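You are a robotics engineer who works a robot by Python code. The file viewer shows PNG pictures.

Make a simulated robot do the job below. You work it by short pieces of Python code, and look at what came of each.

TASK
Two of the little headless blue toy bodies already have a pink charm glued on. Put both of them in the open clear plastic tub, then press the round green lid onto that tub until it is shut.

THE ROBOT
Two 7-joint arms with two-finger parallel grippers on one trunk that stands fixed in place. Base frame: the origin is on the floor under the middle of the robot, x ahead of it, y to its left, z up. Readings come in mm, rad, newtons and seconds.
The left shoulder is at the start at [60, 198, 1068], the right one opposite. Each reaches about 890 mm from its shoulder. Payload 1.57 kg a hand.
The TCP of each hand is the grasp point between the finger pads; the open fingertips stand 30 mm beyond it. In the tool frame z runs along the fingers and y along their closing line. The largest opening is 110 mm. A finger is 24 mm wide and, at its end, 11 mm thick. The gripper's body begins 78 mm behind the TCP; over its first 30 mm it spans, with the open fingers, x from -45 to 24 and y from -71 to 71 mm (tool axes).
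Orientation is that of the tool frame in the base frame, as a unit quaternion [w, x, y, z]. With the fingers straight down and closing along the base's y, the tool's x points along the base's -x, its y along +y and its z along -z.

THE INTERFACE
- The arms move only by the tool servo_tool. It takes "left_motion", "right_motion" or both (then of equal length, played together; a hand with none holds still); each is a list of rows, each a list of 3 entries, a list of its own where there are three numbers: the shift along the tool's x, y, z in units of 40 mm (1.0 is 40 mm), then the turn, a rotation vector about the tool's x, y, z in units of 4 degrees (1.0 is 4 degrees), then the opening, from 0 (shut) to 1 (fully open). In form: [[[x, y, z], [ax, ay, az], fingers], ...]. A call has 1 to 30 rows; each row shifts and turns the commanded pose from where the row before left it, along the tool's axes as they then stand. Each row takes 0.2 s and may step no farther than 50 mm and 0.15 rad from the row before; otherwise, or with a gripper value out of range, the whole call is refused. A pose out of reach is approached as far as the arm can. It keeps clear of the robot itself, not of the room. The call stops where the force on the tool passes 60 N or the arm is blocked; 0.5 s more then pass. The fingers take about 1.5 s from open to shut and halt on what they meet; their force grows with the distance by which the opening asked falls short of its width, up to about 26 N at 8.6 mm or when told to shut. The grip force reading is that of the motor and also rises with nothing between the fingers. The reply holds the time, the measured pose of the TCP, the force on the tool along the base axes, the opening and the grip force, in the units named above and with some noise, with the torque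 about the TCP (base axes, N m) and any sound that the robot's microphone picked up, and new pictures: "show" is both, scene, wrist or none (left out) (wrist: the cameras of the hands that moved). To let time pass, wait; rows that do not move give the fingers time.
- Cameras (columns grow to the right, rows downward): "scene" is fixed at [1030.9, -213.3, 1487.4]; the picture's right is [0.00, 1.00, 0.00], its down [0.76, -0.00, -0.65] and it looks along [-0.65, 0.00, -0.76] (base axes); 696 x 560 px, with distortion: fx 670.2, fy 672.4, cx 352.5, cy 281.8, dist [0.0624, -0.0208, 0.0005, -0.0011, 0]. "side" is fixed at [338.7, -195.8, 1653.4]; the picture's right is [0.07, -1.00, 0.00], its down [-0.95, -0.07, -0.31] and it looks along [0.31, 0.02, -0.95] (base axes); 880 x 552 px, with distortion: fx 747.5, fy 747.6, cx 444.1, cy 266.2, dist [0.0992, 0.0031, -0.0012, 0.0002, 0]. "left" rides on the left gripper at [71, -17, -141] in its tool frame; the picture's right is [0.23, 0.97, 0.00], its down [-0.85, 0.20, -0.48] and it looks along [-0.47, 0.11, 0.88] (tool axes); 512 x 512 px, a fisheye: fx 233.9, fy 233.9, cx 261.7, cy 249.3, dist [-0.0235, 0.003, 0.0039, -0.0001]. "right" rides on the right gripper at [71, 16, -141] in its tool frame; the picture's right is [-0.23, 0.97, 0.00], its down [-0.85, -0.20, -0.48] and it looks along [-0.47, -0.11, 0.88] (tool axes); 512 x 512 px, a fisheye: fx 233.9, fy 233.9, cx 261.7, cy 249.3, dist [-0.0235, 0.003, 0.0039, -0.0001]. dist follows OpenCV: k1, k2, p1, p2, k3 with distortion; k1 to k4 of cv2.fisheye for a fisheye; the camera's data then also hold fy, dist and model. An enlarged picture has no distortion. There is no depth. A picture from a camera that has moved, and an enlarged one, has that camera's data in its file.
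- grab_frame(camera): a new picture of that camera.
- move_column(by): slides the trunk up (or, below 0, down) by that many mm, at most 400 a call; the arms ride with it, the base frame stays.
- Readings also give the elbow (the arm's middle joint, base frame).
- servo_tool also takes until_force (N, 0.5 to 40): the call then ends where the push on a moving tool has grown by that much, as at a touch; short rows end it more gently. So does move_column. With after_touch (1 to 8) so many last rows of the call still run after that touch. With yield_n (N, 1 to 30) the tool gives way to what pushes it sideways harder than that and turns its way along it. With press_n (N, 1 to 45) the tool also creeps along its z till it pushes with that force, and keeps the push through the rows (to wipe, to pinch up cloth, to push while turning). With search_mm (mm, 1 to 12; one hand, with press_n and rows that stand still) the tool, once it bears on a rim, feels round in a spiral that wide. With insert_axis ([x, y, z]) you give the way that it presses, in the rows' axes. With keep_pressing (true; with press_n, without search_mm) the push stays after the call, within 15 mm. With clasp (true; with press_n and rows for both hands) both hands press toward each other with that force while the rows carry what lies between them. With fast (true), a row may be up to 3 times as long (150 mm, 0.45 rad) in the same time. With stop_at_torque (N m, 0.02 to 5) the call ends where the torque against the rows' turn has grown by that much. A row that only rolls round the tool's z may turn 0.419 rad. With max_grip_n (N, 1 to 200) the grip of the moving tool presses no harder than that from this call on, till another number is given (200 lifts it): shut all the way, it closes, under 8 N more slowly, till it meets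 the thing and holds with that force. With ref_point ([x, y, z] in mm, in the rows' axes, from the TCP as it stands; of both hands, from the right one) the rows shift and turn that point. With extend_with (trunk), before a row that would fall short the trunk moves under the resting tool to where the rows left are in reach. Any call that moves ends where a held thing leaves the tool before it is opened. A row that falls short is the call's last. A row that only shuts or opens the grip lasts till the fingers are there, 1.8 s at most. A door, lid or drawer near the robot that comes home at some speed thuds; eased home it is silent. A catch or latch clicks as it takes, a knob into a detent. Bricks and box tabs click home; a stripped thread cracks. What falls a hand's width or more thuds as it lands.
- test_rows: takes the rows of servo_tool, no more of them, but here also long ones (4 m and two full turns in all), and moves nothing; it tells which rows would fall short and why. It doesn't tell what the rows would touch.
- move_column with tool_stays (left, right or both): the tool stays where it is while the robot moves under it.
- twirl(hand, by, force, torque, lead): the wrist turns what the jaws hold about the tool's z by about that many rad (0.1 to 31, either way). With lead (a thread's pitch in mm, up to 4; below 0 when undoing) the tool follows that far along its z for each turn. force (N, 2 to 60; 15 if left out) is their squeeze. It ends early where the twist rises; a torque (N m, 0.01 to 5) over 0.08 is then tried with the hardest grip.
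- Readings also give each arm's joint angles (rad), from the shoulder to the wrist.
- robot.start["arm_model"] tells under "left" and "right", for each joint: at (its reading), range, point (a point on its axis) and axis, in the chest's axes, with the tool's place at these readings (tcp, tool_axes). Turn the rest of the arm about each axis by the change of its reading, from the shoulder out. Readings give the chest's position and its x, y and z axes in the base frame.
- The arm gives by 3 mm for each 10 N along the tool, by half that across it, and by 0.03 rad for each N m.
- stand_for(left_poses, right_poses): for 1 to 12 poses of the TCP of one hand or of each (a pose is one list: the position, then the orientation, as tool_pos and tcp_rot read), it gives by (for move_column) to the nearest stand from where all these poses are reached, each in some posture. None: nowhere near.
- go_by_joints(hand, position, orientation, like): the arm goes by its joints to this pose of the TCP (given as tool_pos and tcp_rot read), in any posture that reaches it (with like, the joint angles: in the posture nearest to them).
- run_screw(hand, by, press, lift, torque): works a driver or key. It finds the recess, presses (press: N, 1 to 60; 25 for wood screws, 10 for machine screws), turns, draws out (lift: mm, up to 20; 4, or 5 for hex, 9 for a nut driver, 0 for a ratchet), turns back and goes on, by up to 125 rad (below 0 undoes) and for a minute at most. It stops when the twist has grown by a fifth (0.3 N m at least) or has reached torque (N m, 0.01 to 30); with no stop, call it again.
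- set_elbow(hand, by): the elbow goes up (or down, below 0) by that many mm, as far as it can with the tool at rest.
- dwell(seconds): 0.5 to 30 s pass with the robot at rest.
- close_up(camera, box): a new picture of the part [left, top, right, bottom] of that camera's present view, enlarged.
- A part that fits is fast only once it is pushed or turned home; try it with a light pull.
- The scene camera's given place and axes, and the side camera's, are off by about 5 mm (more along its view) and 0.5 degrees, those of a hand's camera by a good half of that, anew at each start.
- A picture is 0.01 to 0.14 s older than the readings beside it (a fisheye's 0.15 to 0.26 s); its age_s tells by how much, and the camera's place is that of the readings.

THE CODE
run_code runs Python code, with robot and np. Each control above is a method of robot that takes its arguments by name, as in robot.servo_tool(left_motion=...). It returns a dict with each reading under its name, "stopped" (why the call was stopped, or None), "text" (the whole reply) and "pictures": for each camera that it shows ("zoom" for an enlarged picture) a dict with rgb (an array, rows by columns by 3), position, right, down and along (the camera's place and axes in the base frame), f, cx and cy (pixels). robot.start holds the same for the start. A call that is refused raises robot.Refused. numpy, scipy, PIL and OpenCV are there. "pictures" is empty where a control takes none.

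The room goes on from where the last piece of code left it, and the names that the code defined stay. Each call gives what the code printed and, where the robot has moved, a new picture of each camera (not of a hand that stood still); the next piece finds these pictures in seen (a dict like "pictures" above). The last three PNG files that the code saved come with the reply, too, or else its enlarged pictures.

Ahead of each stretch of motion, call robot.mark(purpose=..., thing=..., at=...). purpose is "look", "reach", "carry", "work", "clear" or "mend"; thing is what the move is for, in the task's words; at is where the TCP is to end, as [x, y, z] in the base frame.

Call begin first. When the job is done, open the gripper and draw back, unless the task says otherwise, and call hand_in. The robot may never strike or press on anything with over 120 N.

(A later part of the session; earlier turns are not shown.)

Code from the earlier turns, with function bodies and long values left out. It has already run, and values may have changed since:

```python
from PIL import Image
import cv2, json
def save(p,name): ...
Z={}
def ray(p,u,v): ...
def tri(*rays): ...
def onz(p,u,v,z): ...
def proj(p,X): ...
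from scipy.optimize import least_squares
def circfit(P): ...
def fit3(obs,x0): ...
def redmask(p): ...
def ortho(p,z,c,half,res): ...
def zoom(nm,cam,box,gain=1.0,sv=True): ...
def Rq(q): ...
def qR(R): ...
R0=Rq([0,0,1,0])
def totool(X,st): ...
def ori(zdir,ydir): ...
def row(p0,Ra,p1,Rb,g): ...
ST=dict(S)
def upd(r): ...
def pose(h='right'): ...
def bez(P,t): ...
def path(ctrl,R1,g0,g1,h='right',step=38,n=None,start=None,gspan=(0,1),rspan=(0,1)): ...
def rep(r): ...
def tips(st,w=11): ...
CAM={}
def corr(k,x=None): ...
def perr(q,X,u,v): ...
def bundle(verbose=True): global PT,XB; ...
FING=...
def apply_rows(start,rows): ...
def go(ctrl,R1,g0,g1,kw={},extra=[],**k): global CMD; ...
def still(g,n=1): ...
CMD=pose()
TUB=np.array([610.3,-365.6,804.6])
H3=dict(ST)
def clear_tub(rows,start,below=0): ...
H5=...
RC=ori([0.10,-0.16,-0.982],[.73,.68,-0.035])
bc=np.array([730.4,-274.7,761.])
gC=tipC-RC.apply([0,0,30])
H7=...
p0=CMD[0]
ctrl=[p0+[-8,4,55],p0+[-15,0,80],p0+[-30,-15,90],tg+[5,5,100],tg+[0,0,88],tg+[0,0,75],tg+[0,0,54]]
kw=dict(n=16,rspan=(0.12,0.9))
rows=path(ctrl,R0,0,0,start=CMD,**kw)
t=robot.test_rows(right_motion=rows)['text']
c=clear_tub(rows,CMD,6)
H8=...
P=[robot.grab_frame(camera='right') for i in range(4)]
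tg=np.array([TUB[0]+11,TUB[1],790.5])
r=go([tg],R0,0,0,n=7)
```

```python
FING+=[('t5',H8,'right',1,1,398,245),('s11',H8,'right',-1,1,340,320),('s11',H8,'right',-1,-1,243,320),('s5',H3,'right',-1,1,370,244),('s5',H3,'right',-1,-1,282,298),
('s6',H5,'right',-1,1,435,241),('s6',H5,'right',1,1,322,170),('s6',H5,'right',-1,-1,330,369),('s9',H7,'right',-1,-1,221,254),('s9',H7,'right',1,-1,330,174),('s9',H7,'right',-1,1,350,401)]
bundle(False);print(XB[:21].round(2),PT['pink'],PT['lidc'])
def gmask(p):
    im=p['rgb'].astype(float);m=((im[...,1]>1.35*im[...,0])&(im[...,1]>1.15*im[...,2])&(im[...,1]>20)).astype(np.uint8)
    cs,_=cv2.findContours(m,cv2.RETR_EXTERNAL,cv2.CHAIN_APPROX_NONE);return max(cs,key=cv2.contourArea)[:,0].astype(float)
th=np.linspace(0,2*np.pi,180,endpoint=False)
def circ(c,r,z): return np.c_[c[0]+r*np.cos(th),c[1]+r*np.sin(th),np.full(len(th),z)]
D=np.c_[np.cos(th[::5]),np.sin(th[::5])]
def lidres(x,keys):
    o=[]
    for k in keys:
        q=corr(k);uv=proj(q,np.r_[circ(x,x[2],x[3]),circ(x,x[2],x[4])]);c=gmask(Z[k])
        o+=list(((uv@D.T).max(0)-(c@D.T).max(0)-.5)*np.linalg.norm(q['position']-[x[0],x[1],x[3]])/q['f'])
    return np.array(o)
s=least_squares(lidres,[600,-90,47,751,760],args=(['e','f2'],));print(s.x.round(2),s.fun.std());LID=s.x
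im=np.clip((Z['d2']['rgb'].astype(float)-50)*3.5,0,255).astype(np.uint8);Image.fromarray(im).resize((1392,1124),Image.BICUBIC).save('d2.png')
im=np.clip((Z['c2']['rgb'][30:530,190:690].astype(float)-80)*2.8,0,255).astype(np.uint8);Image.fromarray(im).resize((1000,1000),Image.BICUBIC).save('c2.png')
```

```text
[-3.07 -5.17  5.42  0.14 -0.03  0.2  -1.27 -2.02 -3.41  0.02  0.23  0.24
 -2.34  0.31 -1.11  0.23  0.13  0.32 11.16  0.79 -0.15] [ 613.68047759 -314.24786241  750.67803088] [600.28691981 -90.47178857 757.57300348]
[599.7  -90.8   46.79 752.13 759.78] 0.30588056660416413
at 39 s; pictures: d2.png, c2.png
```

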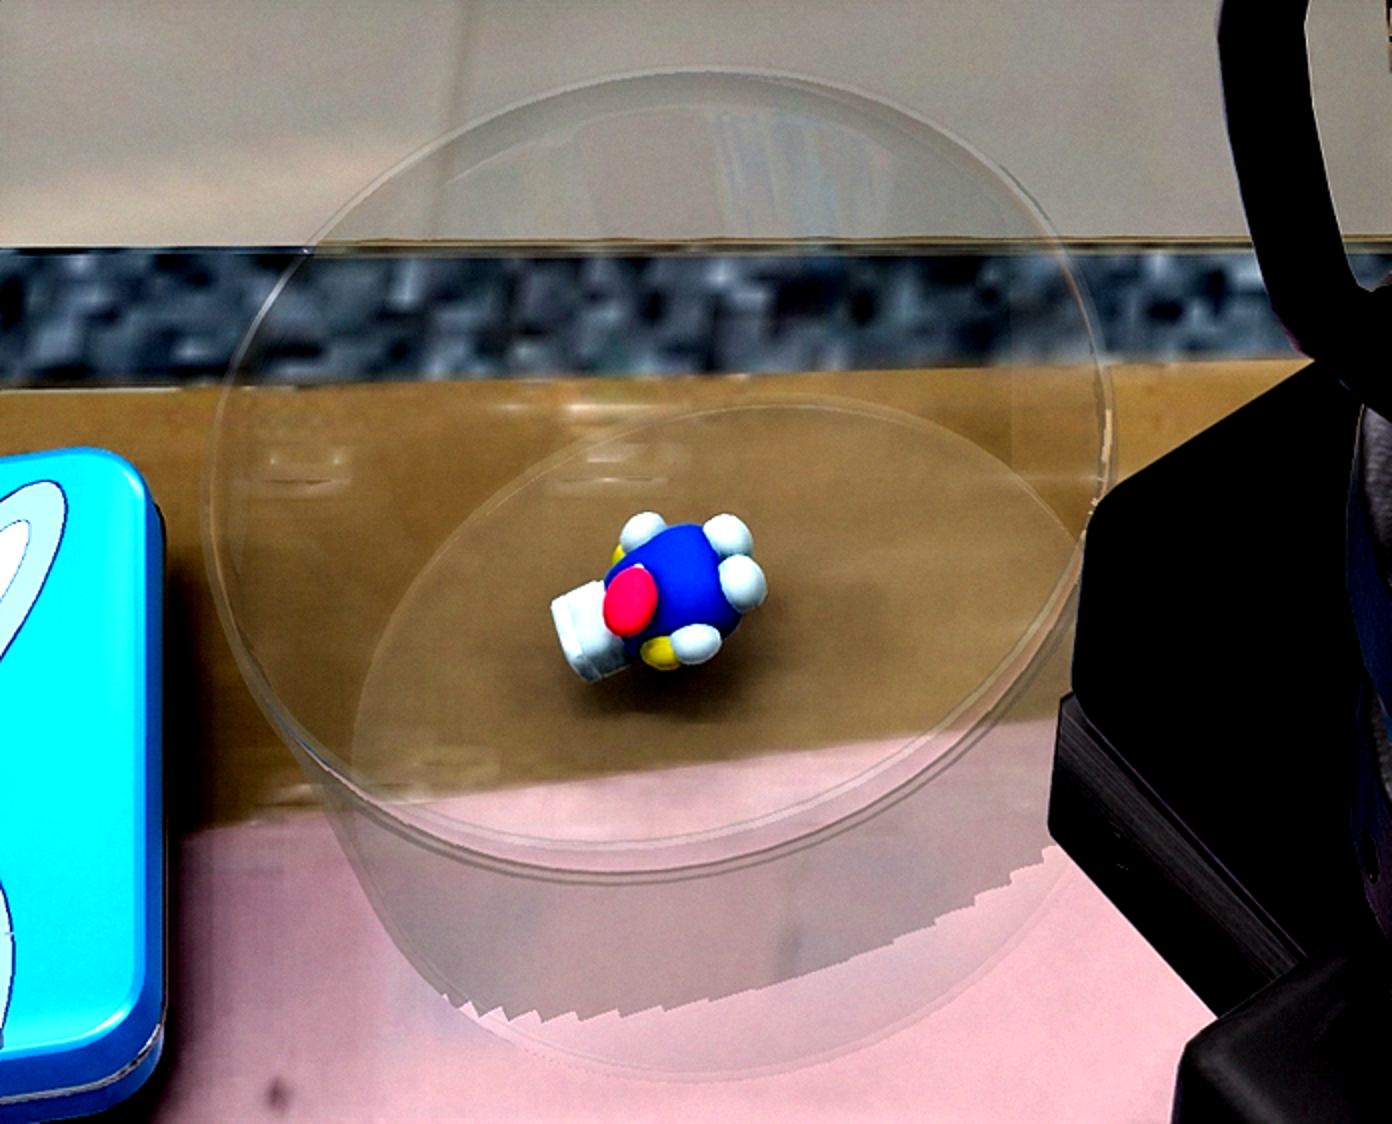

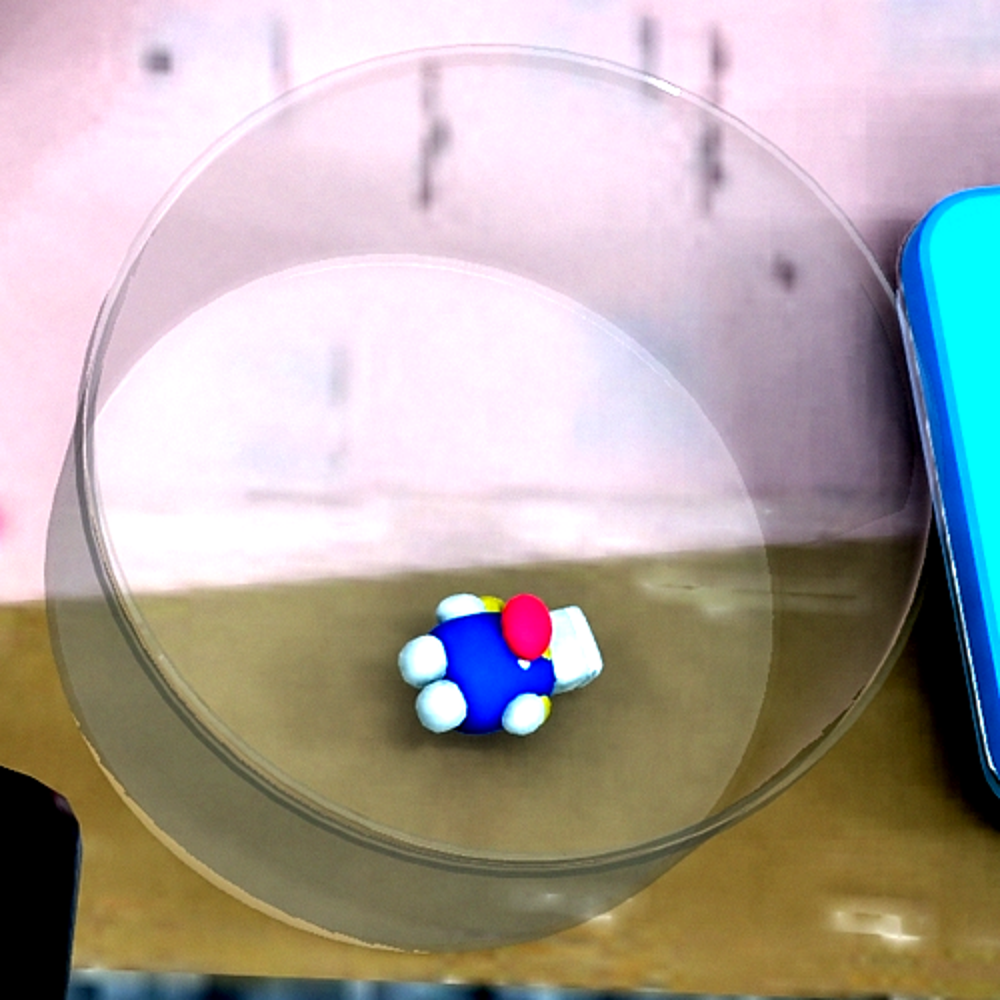

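```python
pd=[((u+.5)/2-.5,(v+.5)/2-.5) for u,v in[(710,72),(500,113),(320,243),(228,400),(216,520),(250,670),(400,805),(600,843),(800,808),(950,715),(1070,555),(1102,420),(1060,245),(950,133)]]
pc=[((u+.5)/2-.5+190,(v+.5)/2-.5+30) for u,v in[(490,53),(300,98),(170,205),(105,330),(93,440),(130,600),(250,757),(400,837),(540,857),(700,825),(850,700),(920,560),(890,300),(780,160),(670,92)]]
f=fit3([(corr('c2'),pc),(corr('d2'),pd)],[610,-365,805,43]);print('tub',f);TUB=f[0][:3]
gL=np.array([LID[0],LID[1],782.6]);hovL=gL+[0,0,22];p0=CMD[0]
ctrl=[p0+[0,0,70],p0+[0,0,85],p0+[0,0,95],p0+[0,20,100],hovL+[0,-40,75],hovL+[0,0,70],hovL+[0,0,45],hovL]
kw=dict(n=18,gspan=(0.36,0.8))
rows=path(ctrl,R0,27.5,110,start=CMD,**kw)
t=robot.test_rows(right_motion=rows)['text'];c=clear_tub(rows,CMD);print(t,c)
print(np.array([np.r_[apply_rows(CMD,rows[:i+1])[0],rows[i][2]*110] for i in range(len(rows))]).round(0))
if 'every row' in t and c>4:
    robot.mark(purpose='reach',thing='round green lid',at=gL.tolist())
    r=go(ctrl,R0,27.5,110,**kw);H9=dict(ST)
    zoom('r16','right',[165,130,355,320],1.2);zoom('s12','scene',[380,335,540,465],2.0);zoom('t6','side',[300,230,445,345],1.3);CAM.update(r16='right',s12='scene',t6='side')
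    for k in('r16','s12','t6'): print(k,proj(corr(k),tips(ST)).round(0).tolist())
```

```text
tub (array([ 609.81, -365.28,  806.89,   43.14]), np.float64(0.35))
every row is in reach 4.549711169235167
[[ 621. -366.  794.   28.]
 [ 621. -366.  804.   28.]
 [ 621. -366.  819.   28.]
 [ 621. -365.  840.   28.]
 [ 621. -360.  863.   28.]
 [ 619. -337.  876.   28.]
 [ 617. -307.  880.   33.]
 [ 614. -276.  881.   43.]
 [ 611. -244.  880.   54.]
 [ 609. -211.  878.   64.]
 [ 606. -180.  874.   75.]
 [ 604. -151.  869.   85.]
 [ 602. -124.  862.   95.]
 [ 600. -103.  850.  106.]
 [ 600.  -93.  833.  110.]
 [ 600.  -91.  818.  110.]
 [ 600.  -91.  808.  110.]
 [ 600.  -91.  805.  110.]]
{'stopped': None, 'clock': 42.8, 'right_tool_pos': [599.7, -89.2, 803.7], 'right_tcp_rot': [-0.002, 0.002, 1.0, -0.001], 'right_wrist_force': [-0.6, 0.2, -0.3], 'right_moment': [0.01, 0.0, 0.01], 'right_opening': 109.8, 'right_finger_force': 0.0, 'right_joint angles': [-0.026, 0.993, 0.23, 1.33, -0.656, 1.004, 0.574], 'chest position': [1.9, 0.2, 1067.9]}
r16 [[420.0, 211.0], [426.0, 272.0], [105.0, 283.0], [127.0, 336.0]]
s12 [[526.0, 251.0], [538.0, 320.0], [137.0, 251.0], [141.0, 320.0]]
t6 [[214.0, 294.0], [224.0, 213.0], [638.0, 322.0], [645.0, 240.0]]
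at 43 s; pictures: scene, right, side, r16.png, s12.png, t6.png
```

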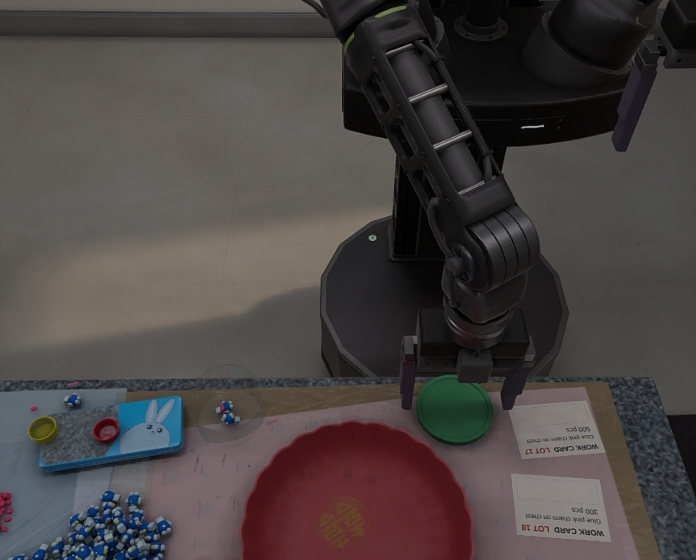

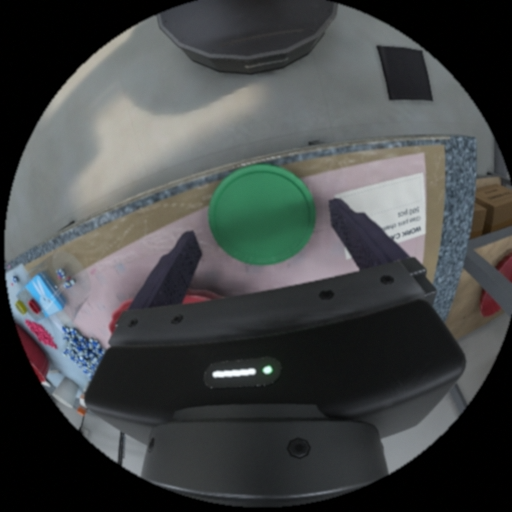

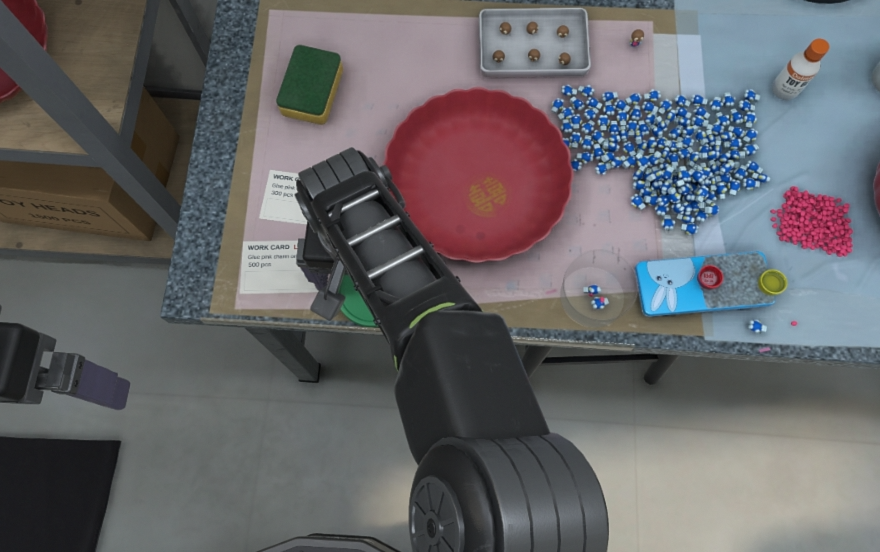

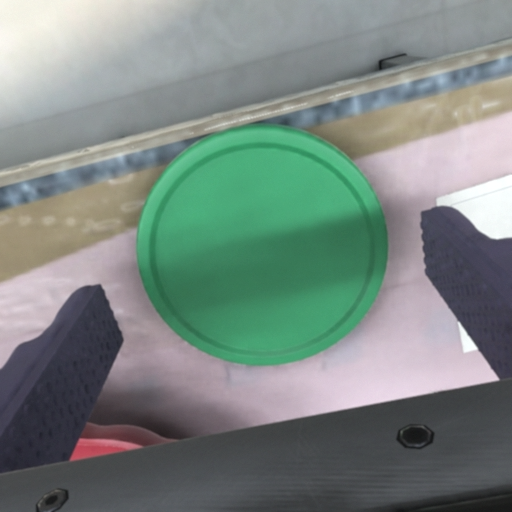

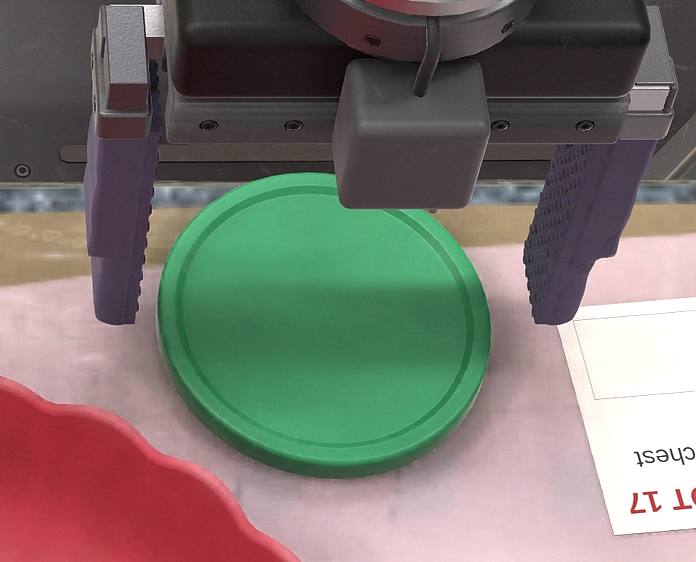

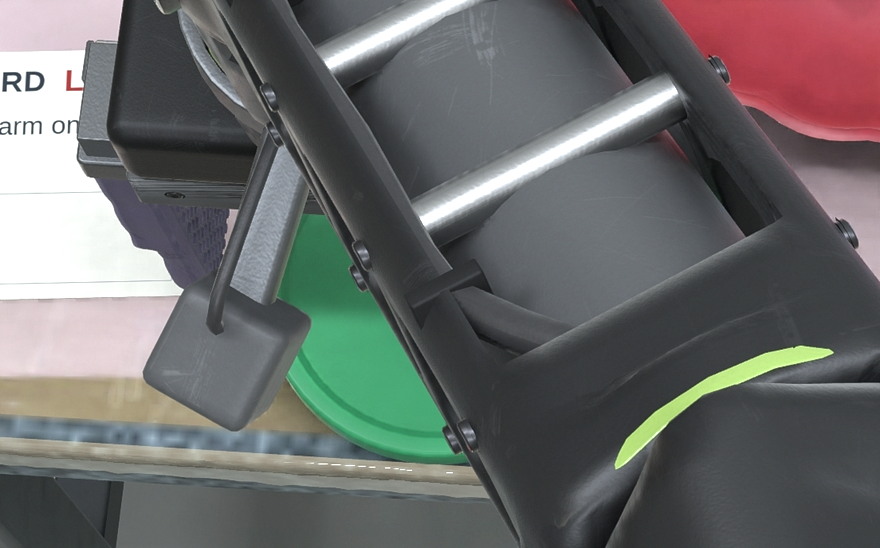

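```python
s=least_squares(lambda y:lidres([y[0],y[1],46.79,y[2]-7.65,y[2]],['r16']),[600,-90,760]);print('hand cam lid',s.x.round(2),s.fun.std(),Z['r16']['position'])
zoom('c3','side',[555,240,645,335]);zoom('d3','scene',[180,358,275,452],1.8,sv=False);CAM.update(c3='side',d3='scene')
if np.linalg.norm(s.x[:2]-LID[:2])<2.5 and abs(s.x[2]-LID[4])<2.5:
    robot.mark(purpose='reach',thing='round green lid',at=gL.tolist())
    r=go([gL],R0,110,104,n=7,kw=dict(until_force=3))
    if ST['right_tool_pos'][2]<785:
        rep(robot.servo_tool(right_motion=still(0,3),max_grip_n=24))
zoom('r17','right',[165,130,355,320],1.2);zoom('s13','scene',[380,335,540,465],2.0);CAM.update(r17='right',s13='scene')
```

```text
hand cam lid [598.16 -89.97 758.79] 0.10638673498974467 [529.8 -71.3 944.4]
{'stopped': None, 'clock': 45.5, 'right_tool_pos': [599.2, -91.0, 782.8], 'right_tcp_rot': [0.001, 0.001, 1.0, -0.002], 'right_wrist_force': [0.2, 1.5, -0.6], 'right_moment': [0.02, 0.01, -0.01], 'right_opening': 103.7, 'right_finger_force': 0.1, 'right_joint angles': [-0.023, 1.019, 0.213, 1.344, -0.67, 0.955, 0.585], 'chest position': [1.9, 0.2, 1067.9]}
{'stopped': None, 'clock': 46.9, 'right_tool_pos': [599.4, -91.1, 782.7], 'right_tcp_rot': [0.0, 0.002, 1.0, -0.002], 'right_wrist_force': [-0.5, 0.7, -0.8], 'right_moment': [0.0, 0.02, -0.03], 'right_opening': 95.5, 'right_finger_force': 25.9, 'right_joint angles': [-0.023, 1.023, 0.215, 1.337, -0.667, 0.96, 0.581], 'chest position': [1.9, 0.2, 1067.9]}
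at 47 s; pictures: scene, right, side, c3.png, r17.png, s13.png
```

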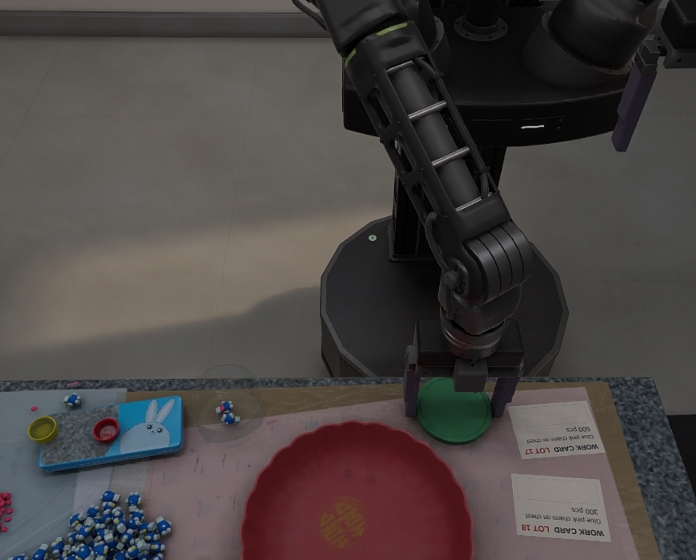

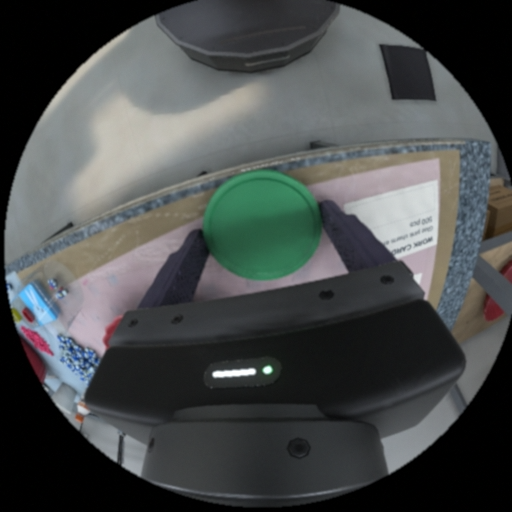

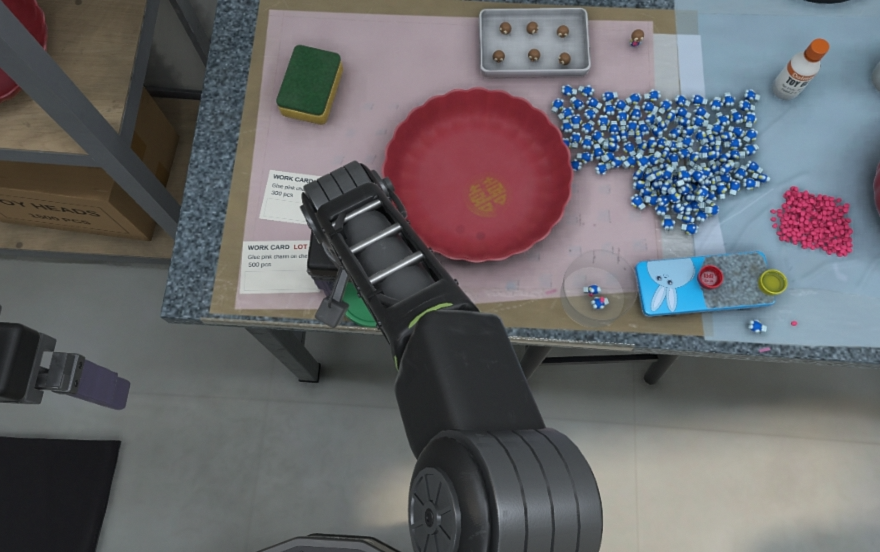

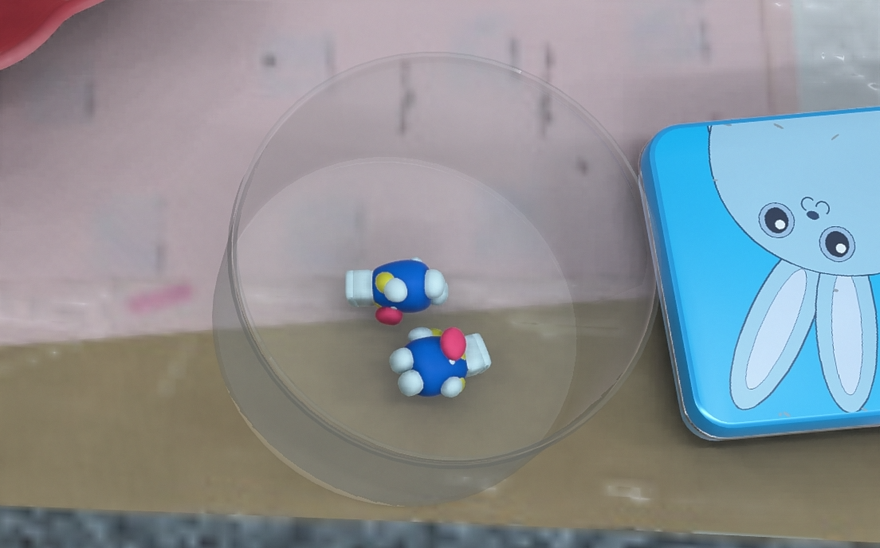

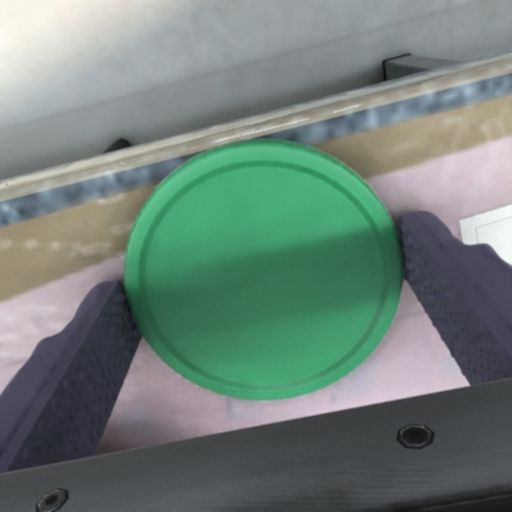

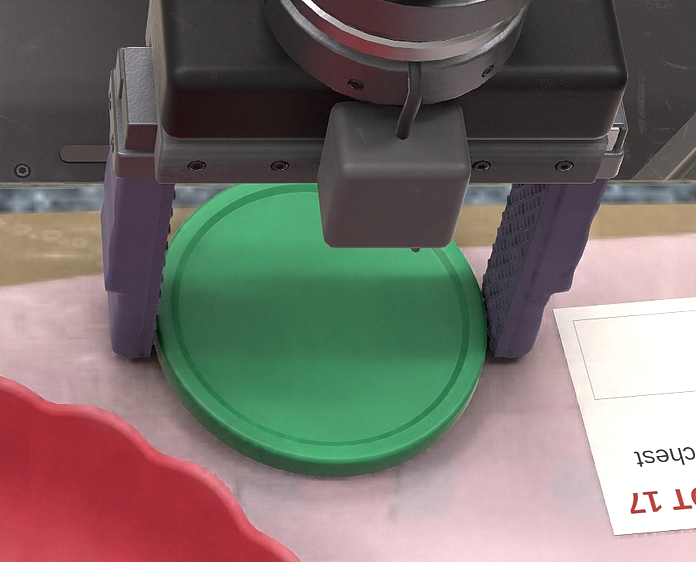

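```python
p0=CMD[0];hv=np.array([TUB[0]+0.3,TUB[1],846.])
ctrl=[p0+[0,0,55],p0+[0,0,80],p0+[0,-30,92],hv+[0,40,32],hv+[0,0,28],hv+[0,0,18],hv]
kw=dict(n=16)
rows=path(ctrl,R0,0,0,start=CMD,**kw)
t=robot.test_rows(right_motion=rows)['text'];print(t)
W=np.array([apply_rows(CMD,rows[:i+1])[0] for i in range(len(rows))]);print(W.round(0))
near=(np.linalg.norm(W[:,:2]-[755,-212],axis=1)<185)|(np.linalg.norm(W[:,:2]-TUB[:2],axis=1)<120)
if 'every row' in t and W[near,2].min()>840:
    robot.mark(purpose='carry',thing='round green lid',at=[hv[0],hv[1],838])
    r=go(ctrl,R0,0,0,**kw);H10=dict(ST)
    zoom('r18','right',[165,130,355,320],1.2);zoom('s14','scene',[165,340,290,460],2.0);zoom('t7','side',[545,230,665,345],1.3);CAM.update(r18='right',s14='scene',t7='side')
```

```text
every row is in reach
[[ 600.  -91.  786.]
 [ 600.  -91.  797.]
 [ 600.  -92.  814.]
 [ 600.  -99.  834.]
 [ 601. -119.  850.]
 [ 602. -146.  860.]
 [ 603. -176.  865.]
 [ 604. -208.  869.]
 [ 605. -240.  871.]
 [ 607. -270.  871.]
 [ 608. -299.  871.]
 [ 609. -325.  870.]
 [ 610. -346.  867.]
 [ 610. -362.  860.]
 [ 610. -365.  850.]
 [ 610. -365.  846.]]
{'stopped': None, 'clock': 51.0, 'right_tool_pos': [611.2, -364.0, 845.4], 'right_tcp_rot': [0.0, 0.002, 1.0, -0.002], 'right_wrist_force': [0.8, -0.3, -0.4], 'right_moment': [0.0, -0.01, -0.02], 'right_opening': 95.5, 'right_finger_force': 25.7, 'right_joint angles': [0.393, 0.827, 0.223, 1.187, -0.569, 1.115, 0.005], 'chest position': [2.2, 0.8, 1069.5]}
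at 51 s; pictures: scene, right, side, r18.png, s14.png, t7.png
```

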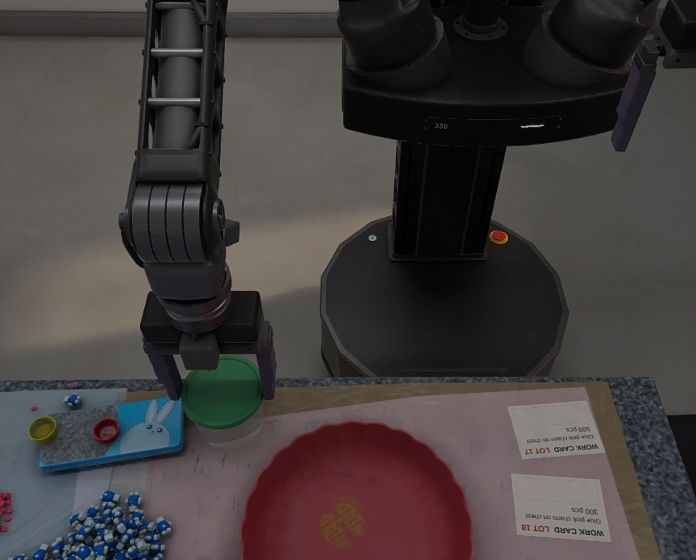

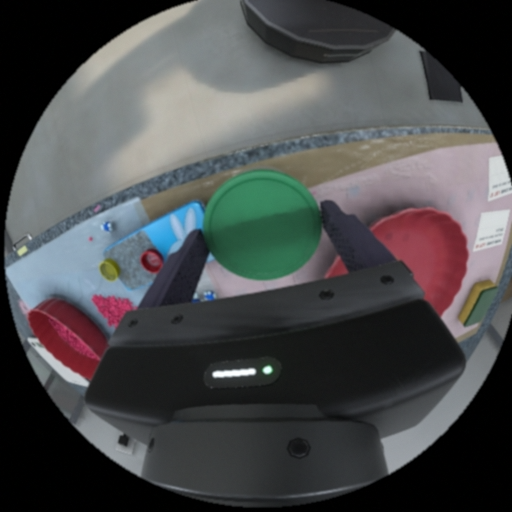

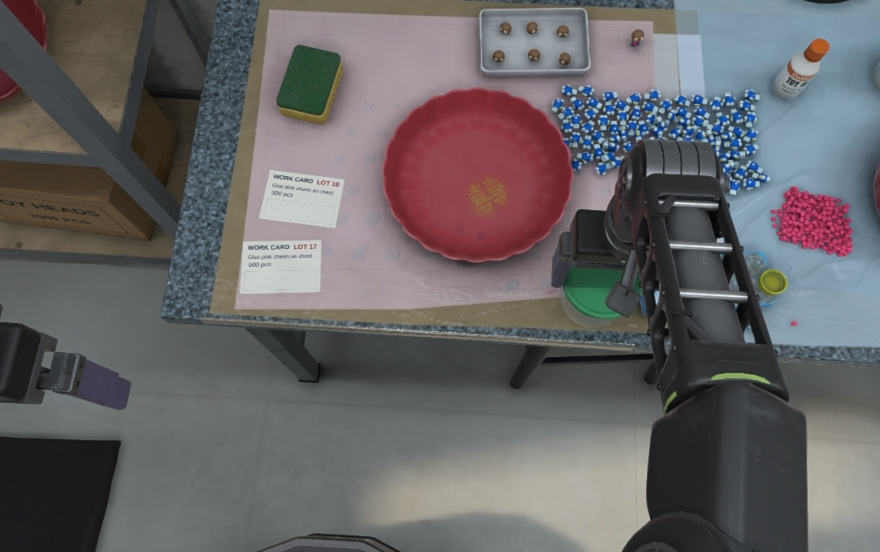

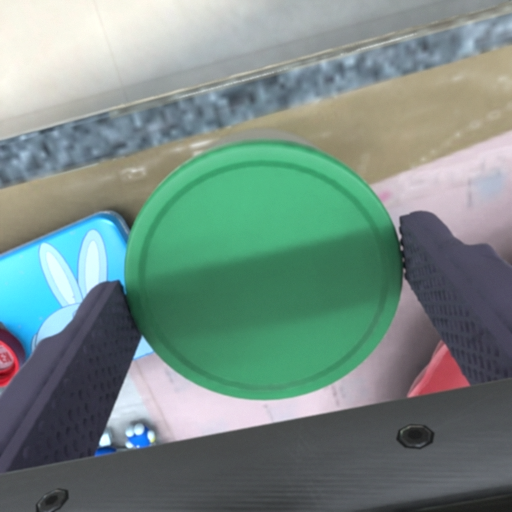

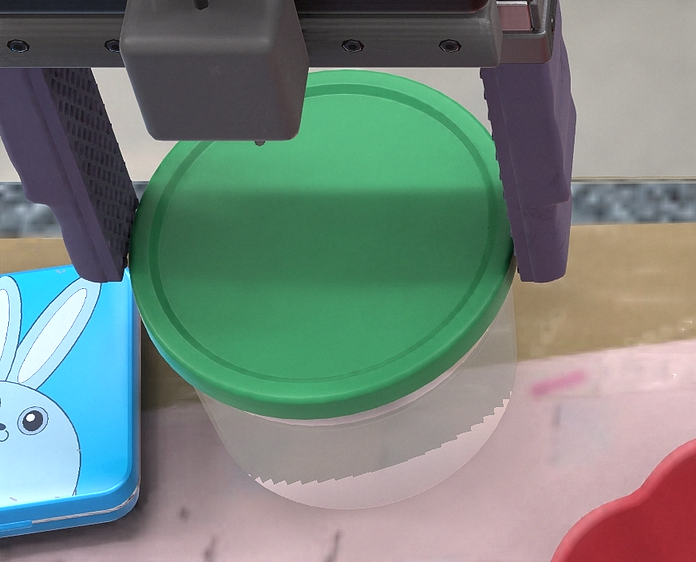

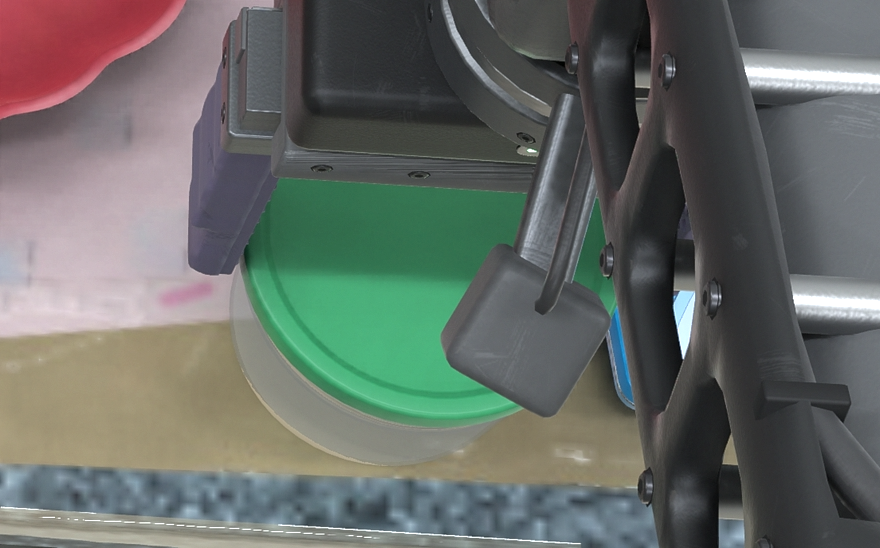

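```python
ANG=np.degrees(th[::5])
def lidfit(sel,x0):
    def res(y):
        o=[]
        for k,rg in sel.items():
            e=lidres([y[0],y[1],46.79,y[2]-7.65,y[2]],[k]);m=np.zeros(len(ANG),bool)
            for a0,a1 in rg: m|=(ANG>=a0-.1)&(ANG<=a1+.1)
            o+=list(e[m])
        return np.array(o)
    s=least_squares(res,x0);return s.x.round(2),s.fun.round(1)
print(lidfit({'s14':[(20,170),(280,320)],'t7':[(80,160)]},[610,-365,822]),TUB,CMD[0])
```

```text
(array([ 611.37, -364.93,  822.46]), array([ 0.5,  0.2,  0.1, -0.1, -0.2, -0.2, -0.3, -0.2, -0.3, -0.4, -0.5,
       -0.1,  0.6,  0. , -0.6, -0.4, -0.6, -0.4, -0.4, -0.3, -0.2,  0.1,
        0.1,  0. , -0. , -0.1, -0.2, -0.2, -0.3, -0.1])) [ 609.81 -365.28  806.89] [ 610.11 -365.28  846.  ]
at 51 s; pictures: none, as the robot has not moved
```

```python
tg=CMD[0]+[-1.5,-0.4,-6.5]
robot.mark(purpose='carry',thing='round green lid',at=tg.tolist())
r=go([tg],R0,0,0,n=4,kw=dict(until_force=4))
zoom('s15','scene',[165,340,290,460],2.0);zoom('t8','side',[545,230,665,345],1.3);CAM.update(s15='scene',t8='side')
print(lidfit({'s15':[(20,170),(280,320)],'t8':[(80,160)]},[610,-365,822]),TUB,CMD[0])
```

```text
{'stopped': None, 'clock': 52.3, 'right_tool_pos': [609.6, -366.4, 838.9], 'right_tcp_rot': [0.0, 0.002, 1.0, -0.001], 'right_wrist_force': [-0.1, 0.0, 0.2], 'right_moment': [0.02, -0.05, -0.01], 'right_opening': 95.5, 'right_finger_force': 26.1, 'right_joint angles': [0.398, 0.833, 0.22, 1.194, -0.571, 1.101, 0.007], 'chest position': [2.2, 0.8, 1069.5]}
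(array([ 610.21, -365.63,  816.12]), array([ 0.4,  0.2, -0. , -0.1, -0.2, -0.2, -0.3, -0.3, -0.3, -0.3, -0.5,
       -0.3,  0.6, -0. , -0.8, -0.4, -0.6, -0.5, -0.4, -0.3, -0.3,  0. ,
        0.1,  0. , -0.1, -0.1, -0.2, -0.2, -0.2, -0.1])) [ 609.81 -365.28  806.89] [ 608.61 -365.68  839.5 ]
at 52 s; pictures: scene, right, side, s15.png, t8.png
```

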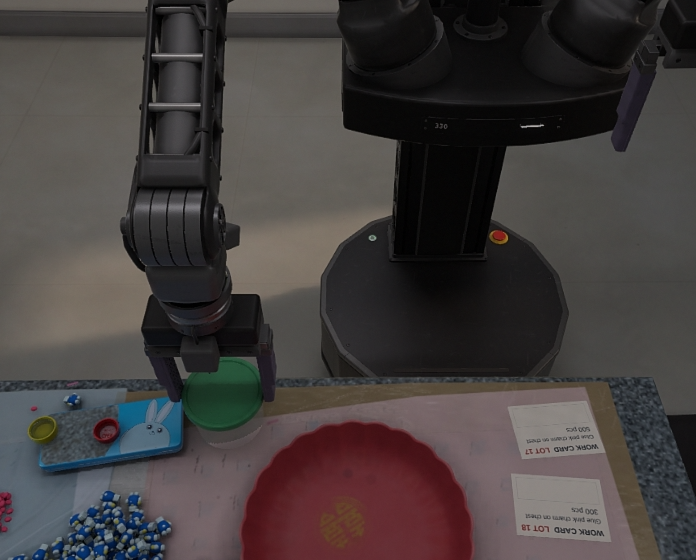

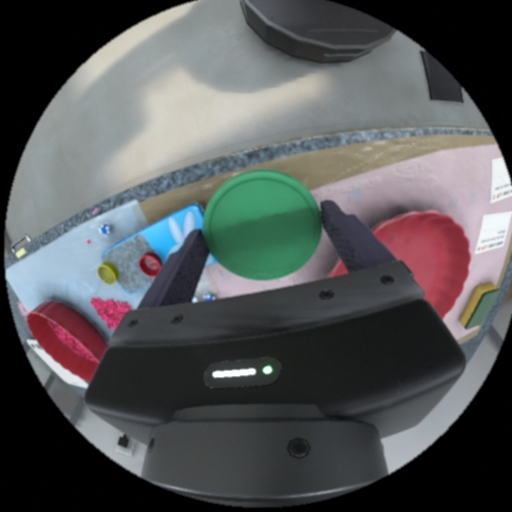

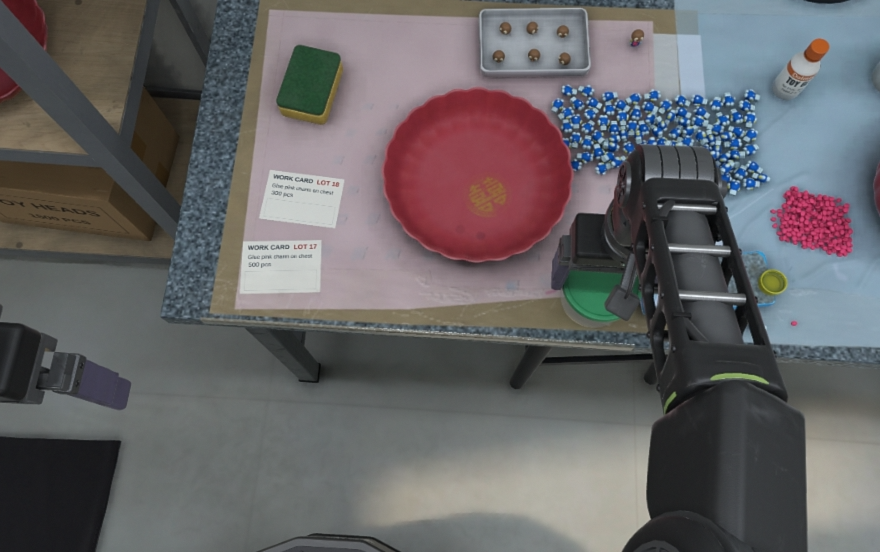

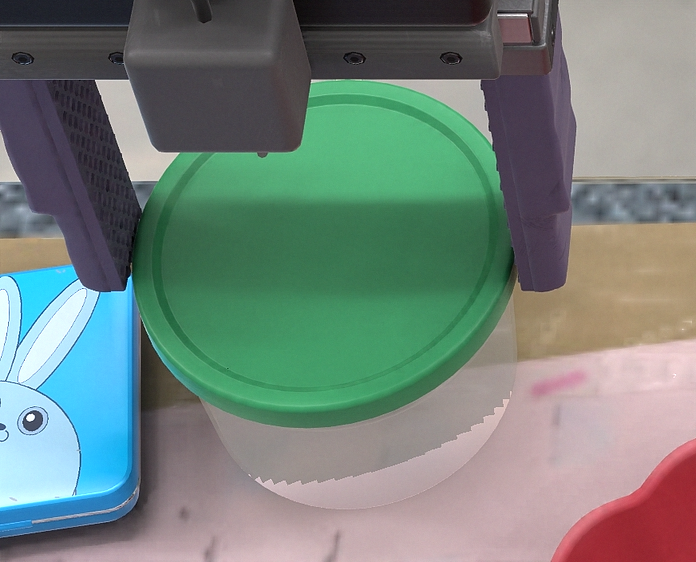

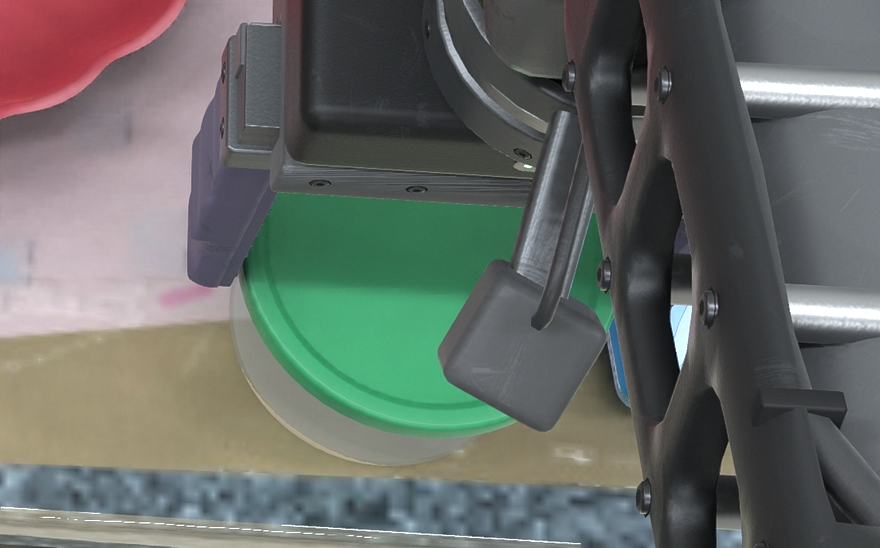

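```python
robot.mark(purpose='work',thing='round green lid',at=[609.6,-365.5,831])
r=robot.servo_tool(right_motion=[[[0,0,1.0/40],[0,0,0],0]]*16,until_force=18);upd(r);print(r['text'])
zoom('s16','scene',[165,340,290,460],2.0);zoom('t9','side',[545,230,665,345],1.3);CAM.update(s16='scene',t9='side')
print(lidfit({'s16':[(20,170),(280,320)],'t9':[(80,160)]},[610,-365,822]))
```

```text
clock: 56.2
left_tool_pos: [419.1, 141.1, 1045.8]
left_tcp_rot: [0.0, 0.0, 1.0, 0.0]
left_wrist_force: [0.9, -0.3, -0.2]
left_moment: [0.01, -0.01, 0.01]
left_opening: 110.1
left_finger_force: 0.0
left_joint angles: [-0.764, 0.099, -0.442, 1.941, -0.305, 1.239, 0.442]
left_elbow: [116.1, 272.9, 1363.3]
right_tool_pos: [610.0, -365.8, 833.8]
right_tcp_rot: [0.001, 0.002, 1.0, -0.002]
right_wrist_force: [0.6, 0.1, 2.9]
right_moment: [0.01, -0.06, 0.0]
right_opening: 95.5
right_finger_force: 25.7
right_joint angles: [0.398, 0.843, 0.215, 1.196, -0.571, 1.086, 0.007]
right_elbow: [300.7, -344.4, 1205.8]
right joints allow a turn about the tool's z of: [3.665, -3.142]
trunk travel left (down, up): [-517.0, 73.0]
chest position: [2.0, 1.0, 1069.3]
chest axes: [[1.0, 0.0, -0.0016], [0.0, 1.0, 0.0004], [0.0016, -0.0004, 1.0]]
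heard: snap
stopped in row 16 (right hand): the force on the tool changed by as much as was asked; the commanded pose now lies on the row's line, as far along as the tool got
(array([ 610.47, -365.58,  809.66]), array([ 0.5,  0.1, -0. , -0.1, -0.2, -0.2, -0.2, -0.3, -0.3, -0.3, -0.4,
       -0.3,  0.4,  0.1, -0.8, -0.5, -0.6, -0.5, -0.4, -0.4, -0.3,  0.1,
        0.2,  0. , -0.1, -0.1, -0.2, -0.3, -0.3, -0.1]))
at 56 s; pictures: scene, right, side, s16.png, t9.png
```

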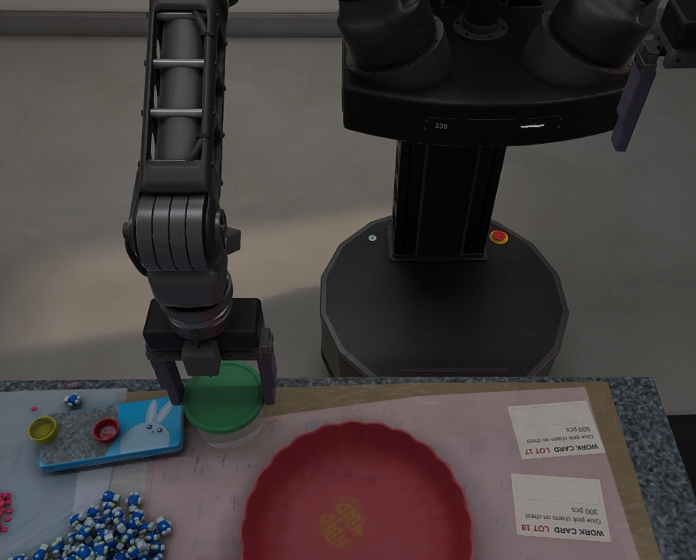

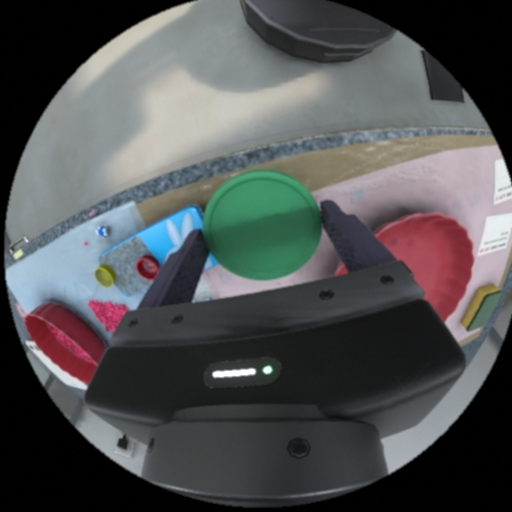

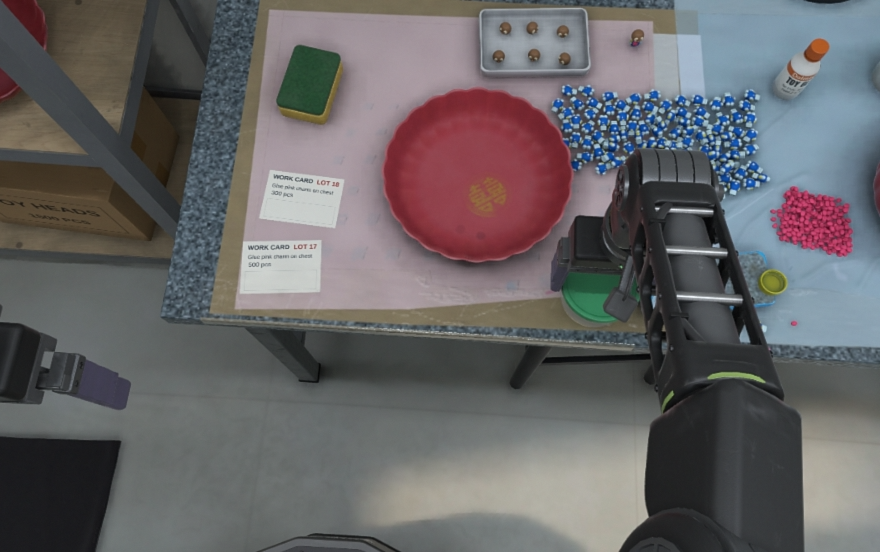

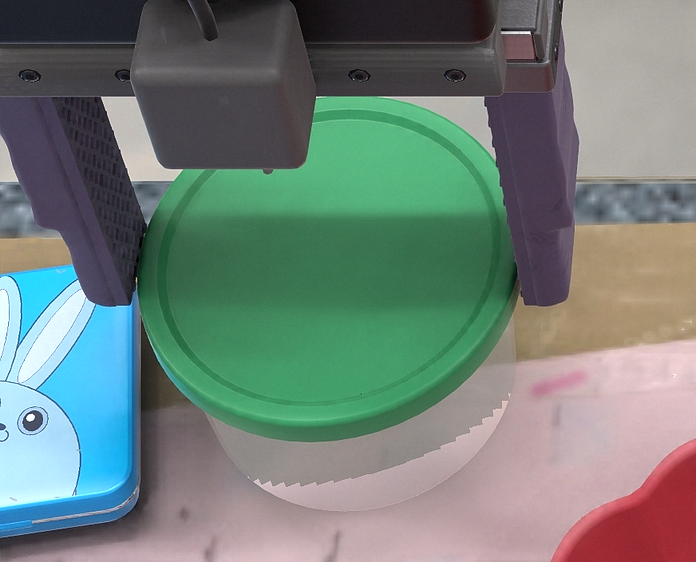

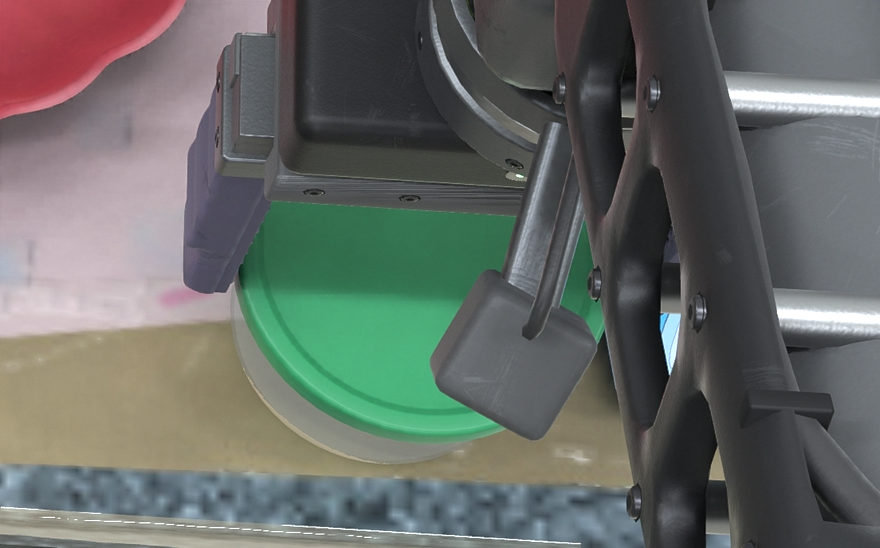

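```python
robot.mark(purpose='work',thing='round green lid',at=[610,-365.8,840])
r=robot.servo_tool(right_motion=[[[0,0,-d/40],[0,0,0],0] for d in(1.5,2.5,2.5,1.5)]+still(0,2));upd(r);print(r['text'][-650:])
zoom('s17','scene',[165,340,290,460],2.0);zoom('t10','side',[545,230,665,345],1.3);CAM.update(s17='scene',t10='side')
print(lidfit({'s17':[(20,170),(280,320)],'t10':[(80,160)]},[610,-365,822])[0])
```

```text
: [-0.764, 0.098, -0.442, 1.941, -0.305, 1.239, 0.442]
left_elbow: [116.1, 272.9, 1363.3]
right_tool_pos: [610.2, -365.0, 840.8]
right_tcp_rot: [0.0, 0.002, 1.0, -0.001]
right_wrist_force: [-0.2, 0.4, 1.0]
right_mean force: [-0.3, -0.32, -0.24]
right_moment: [0.0, 0.01, 0.03]
right_opening: 95.5
right_finger_force: 25.5
right_joint angles: [0.394, 0.829, 0.216, 1.197, -0.567, 1.1, 0.003]
right_elbow: [297.0, -344.4, 1209.1]
right joints allow a turn about the tool's z of: [3.665, -3.142]
trunk travel left (down, up): [-517.0, 73.0]
chest position: [2.2, 0.8, 1069.5]
chest axes: [[1.0, 0.0, -0.0018], [0.0, 1.0, 0.0005], [0.0018, -0.0005, 1.0]]
[ 609.74 -365.8   816.94]
at 57 s; pictures: scene, right, side, s17.png, t10.png
```

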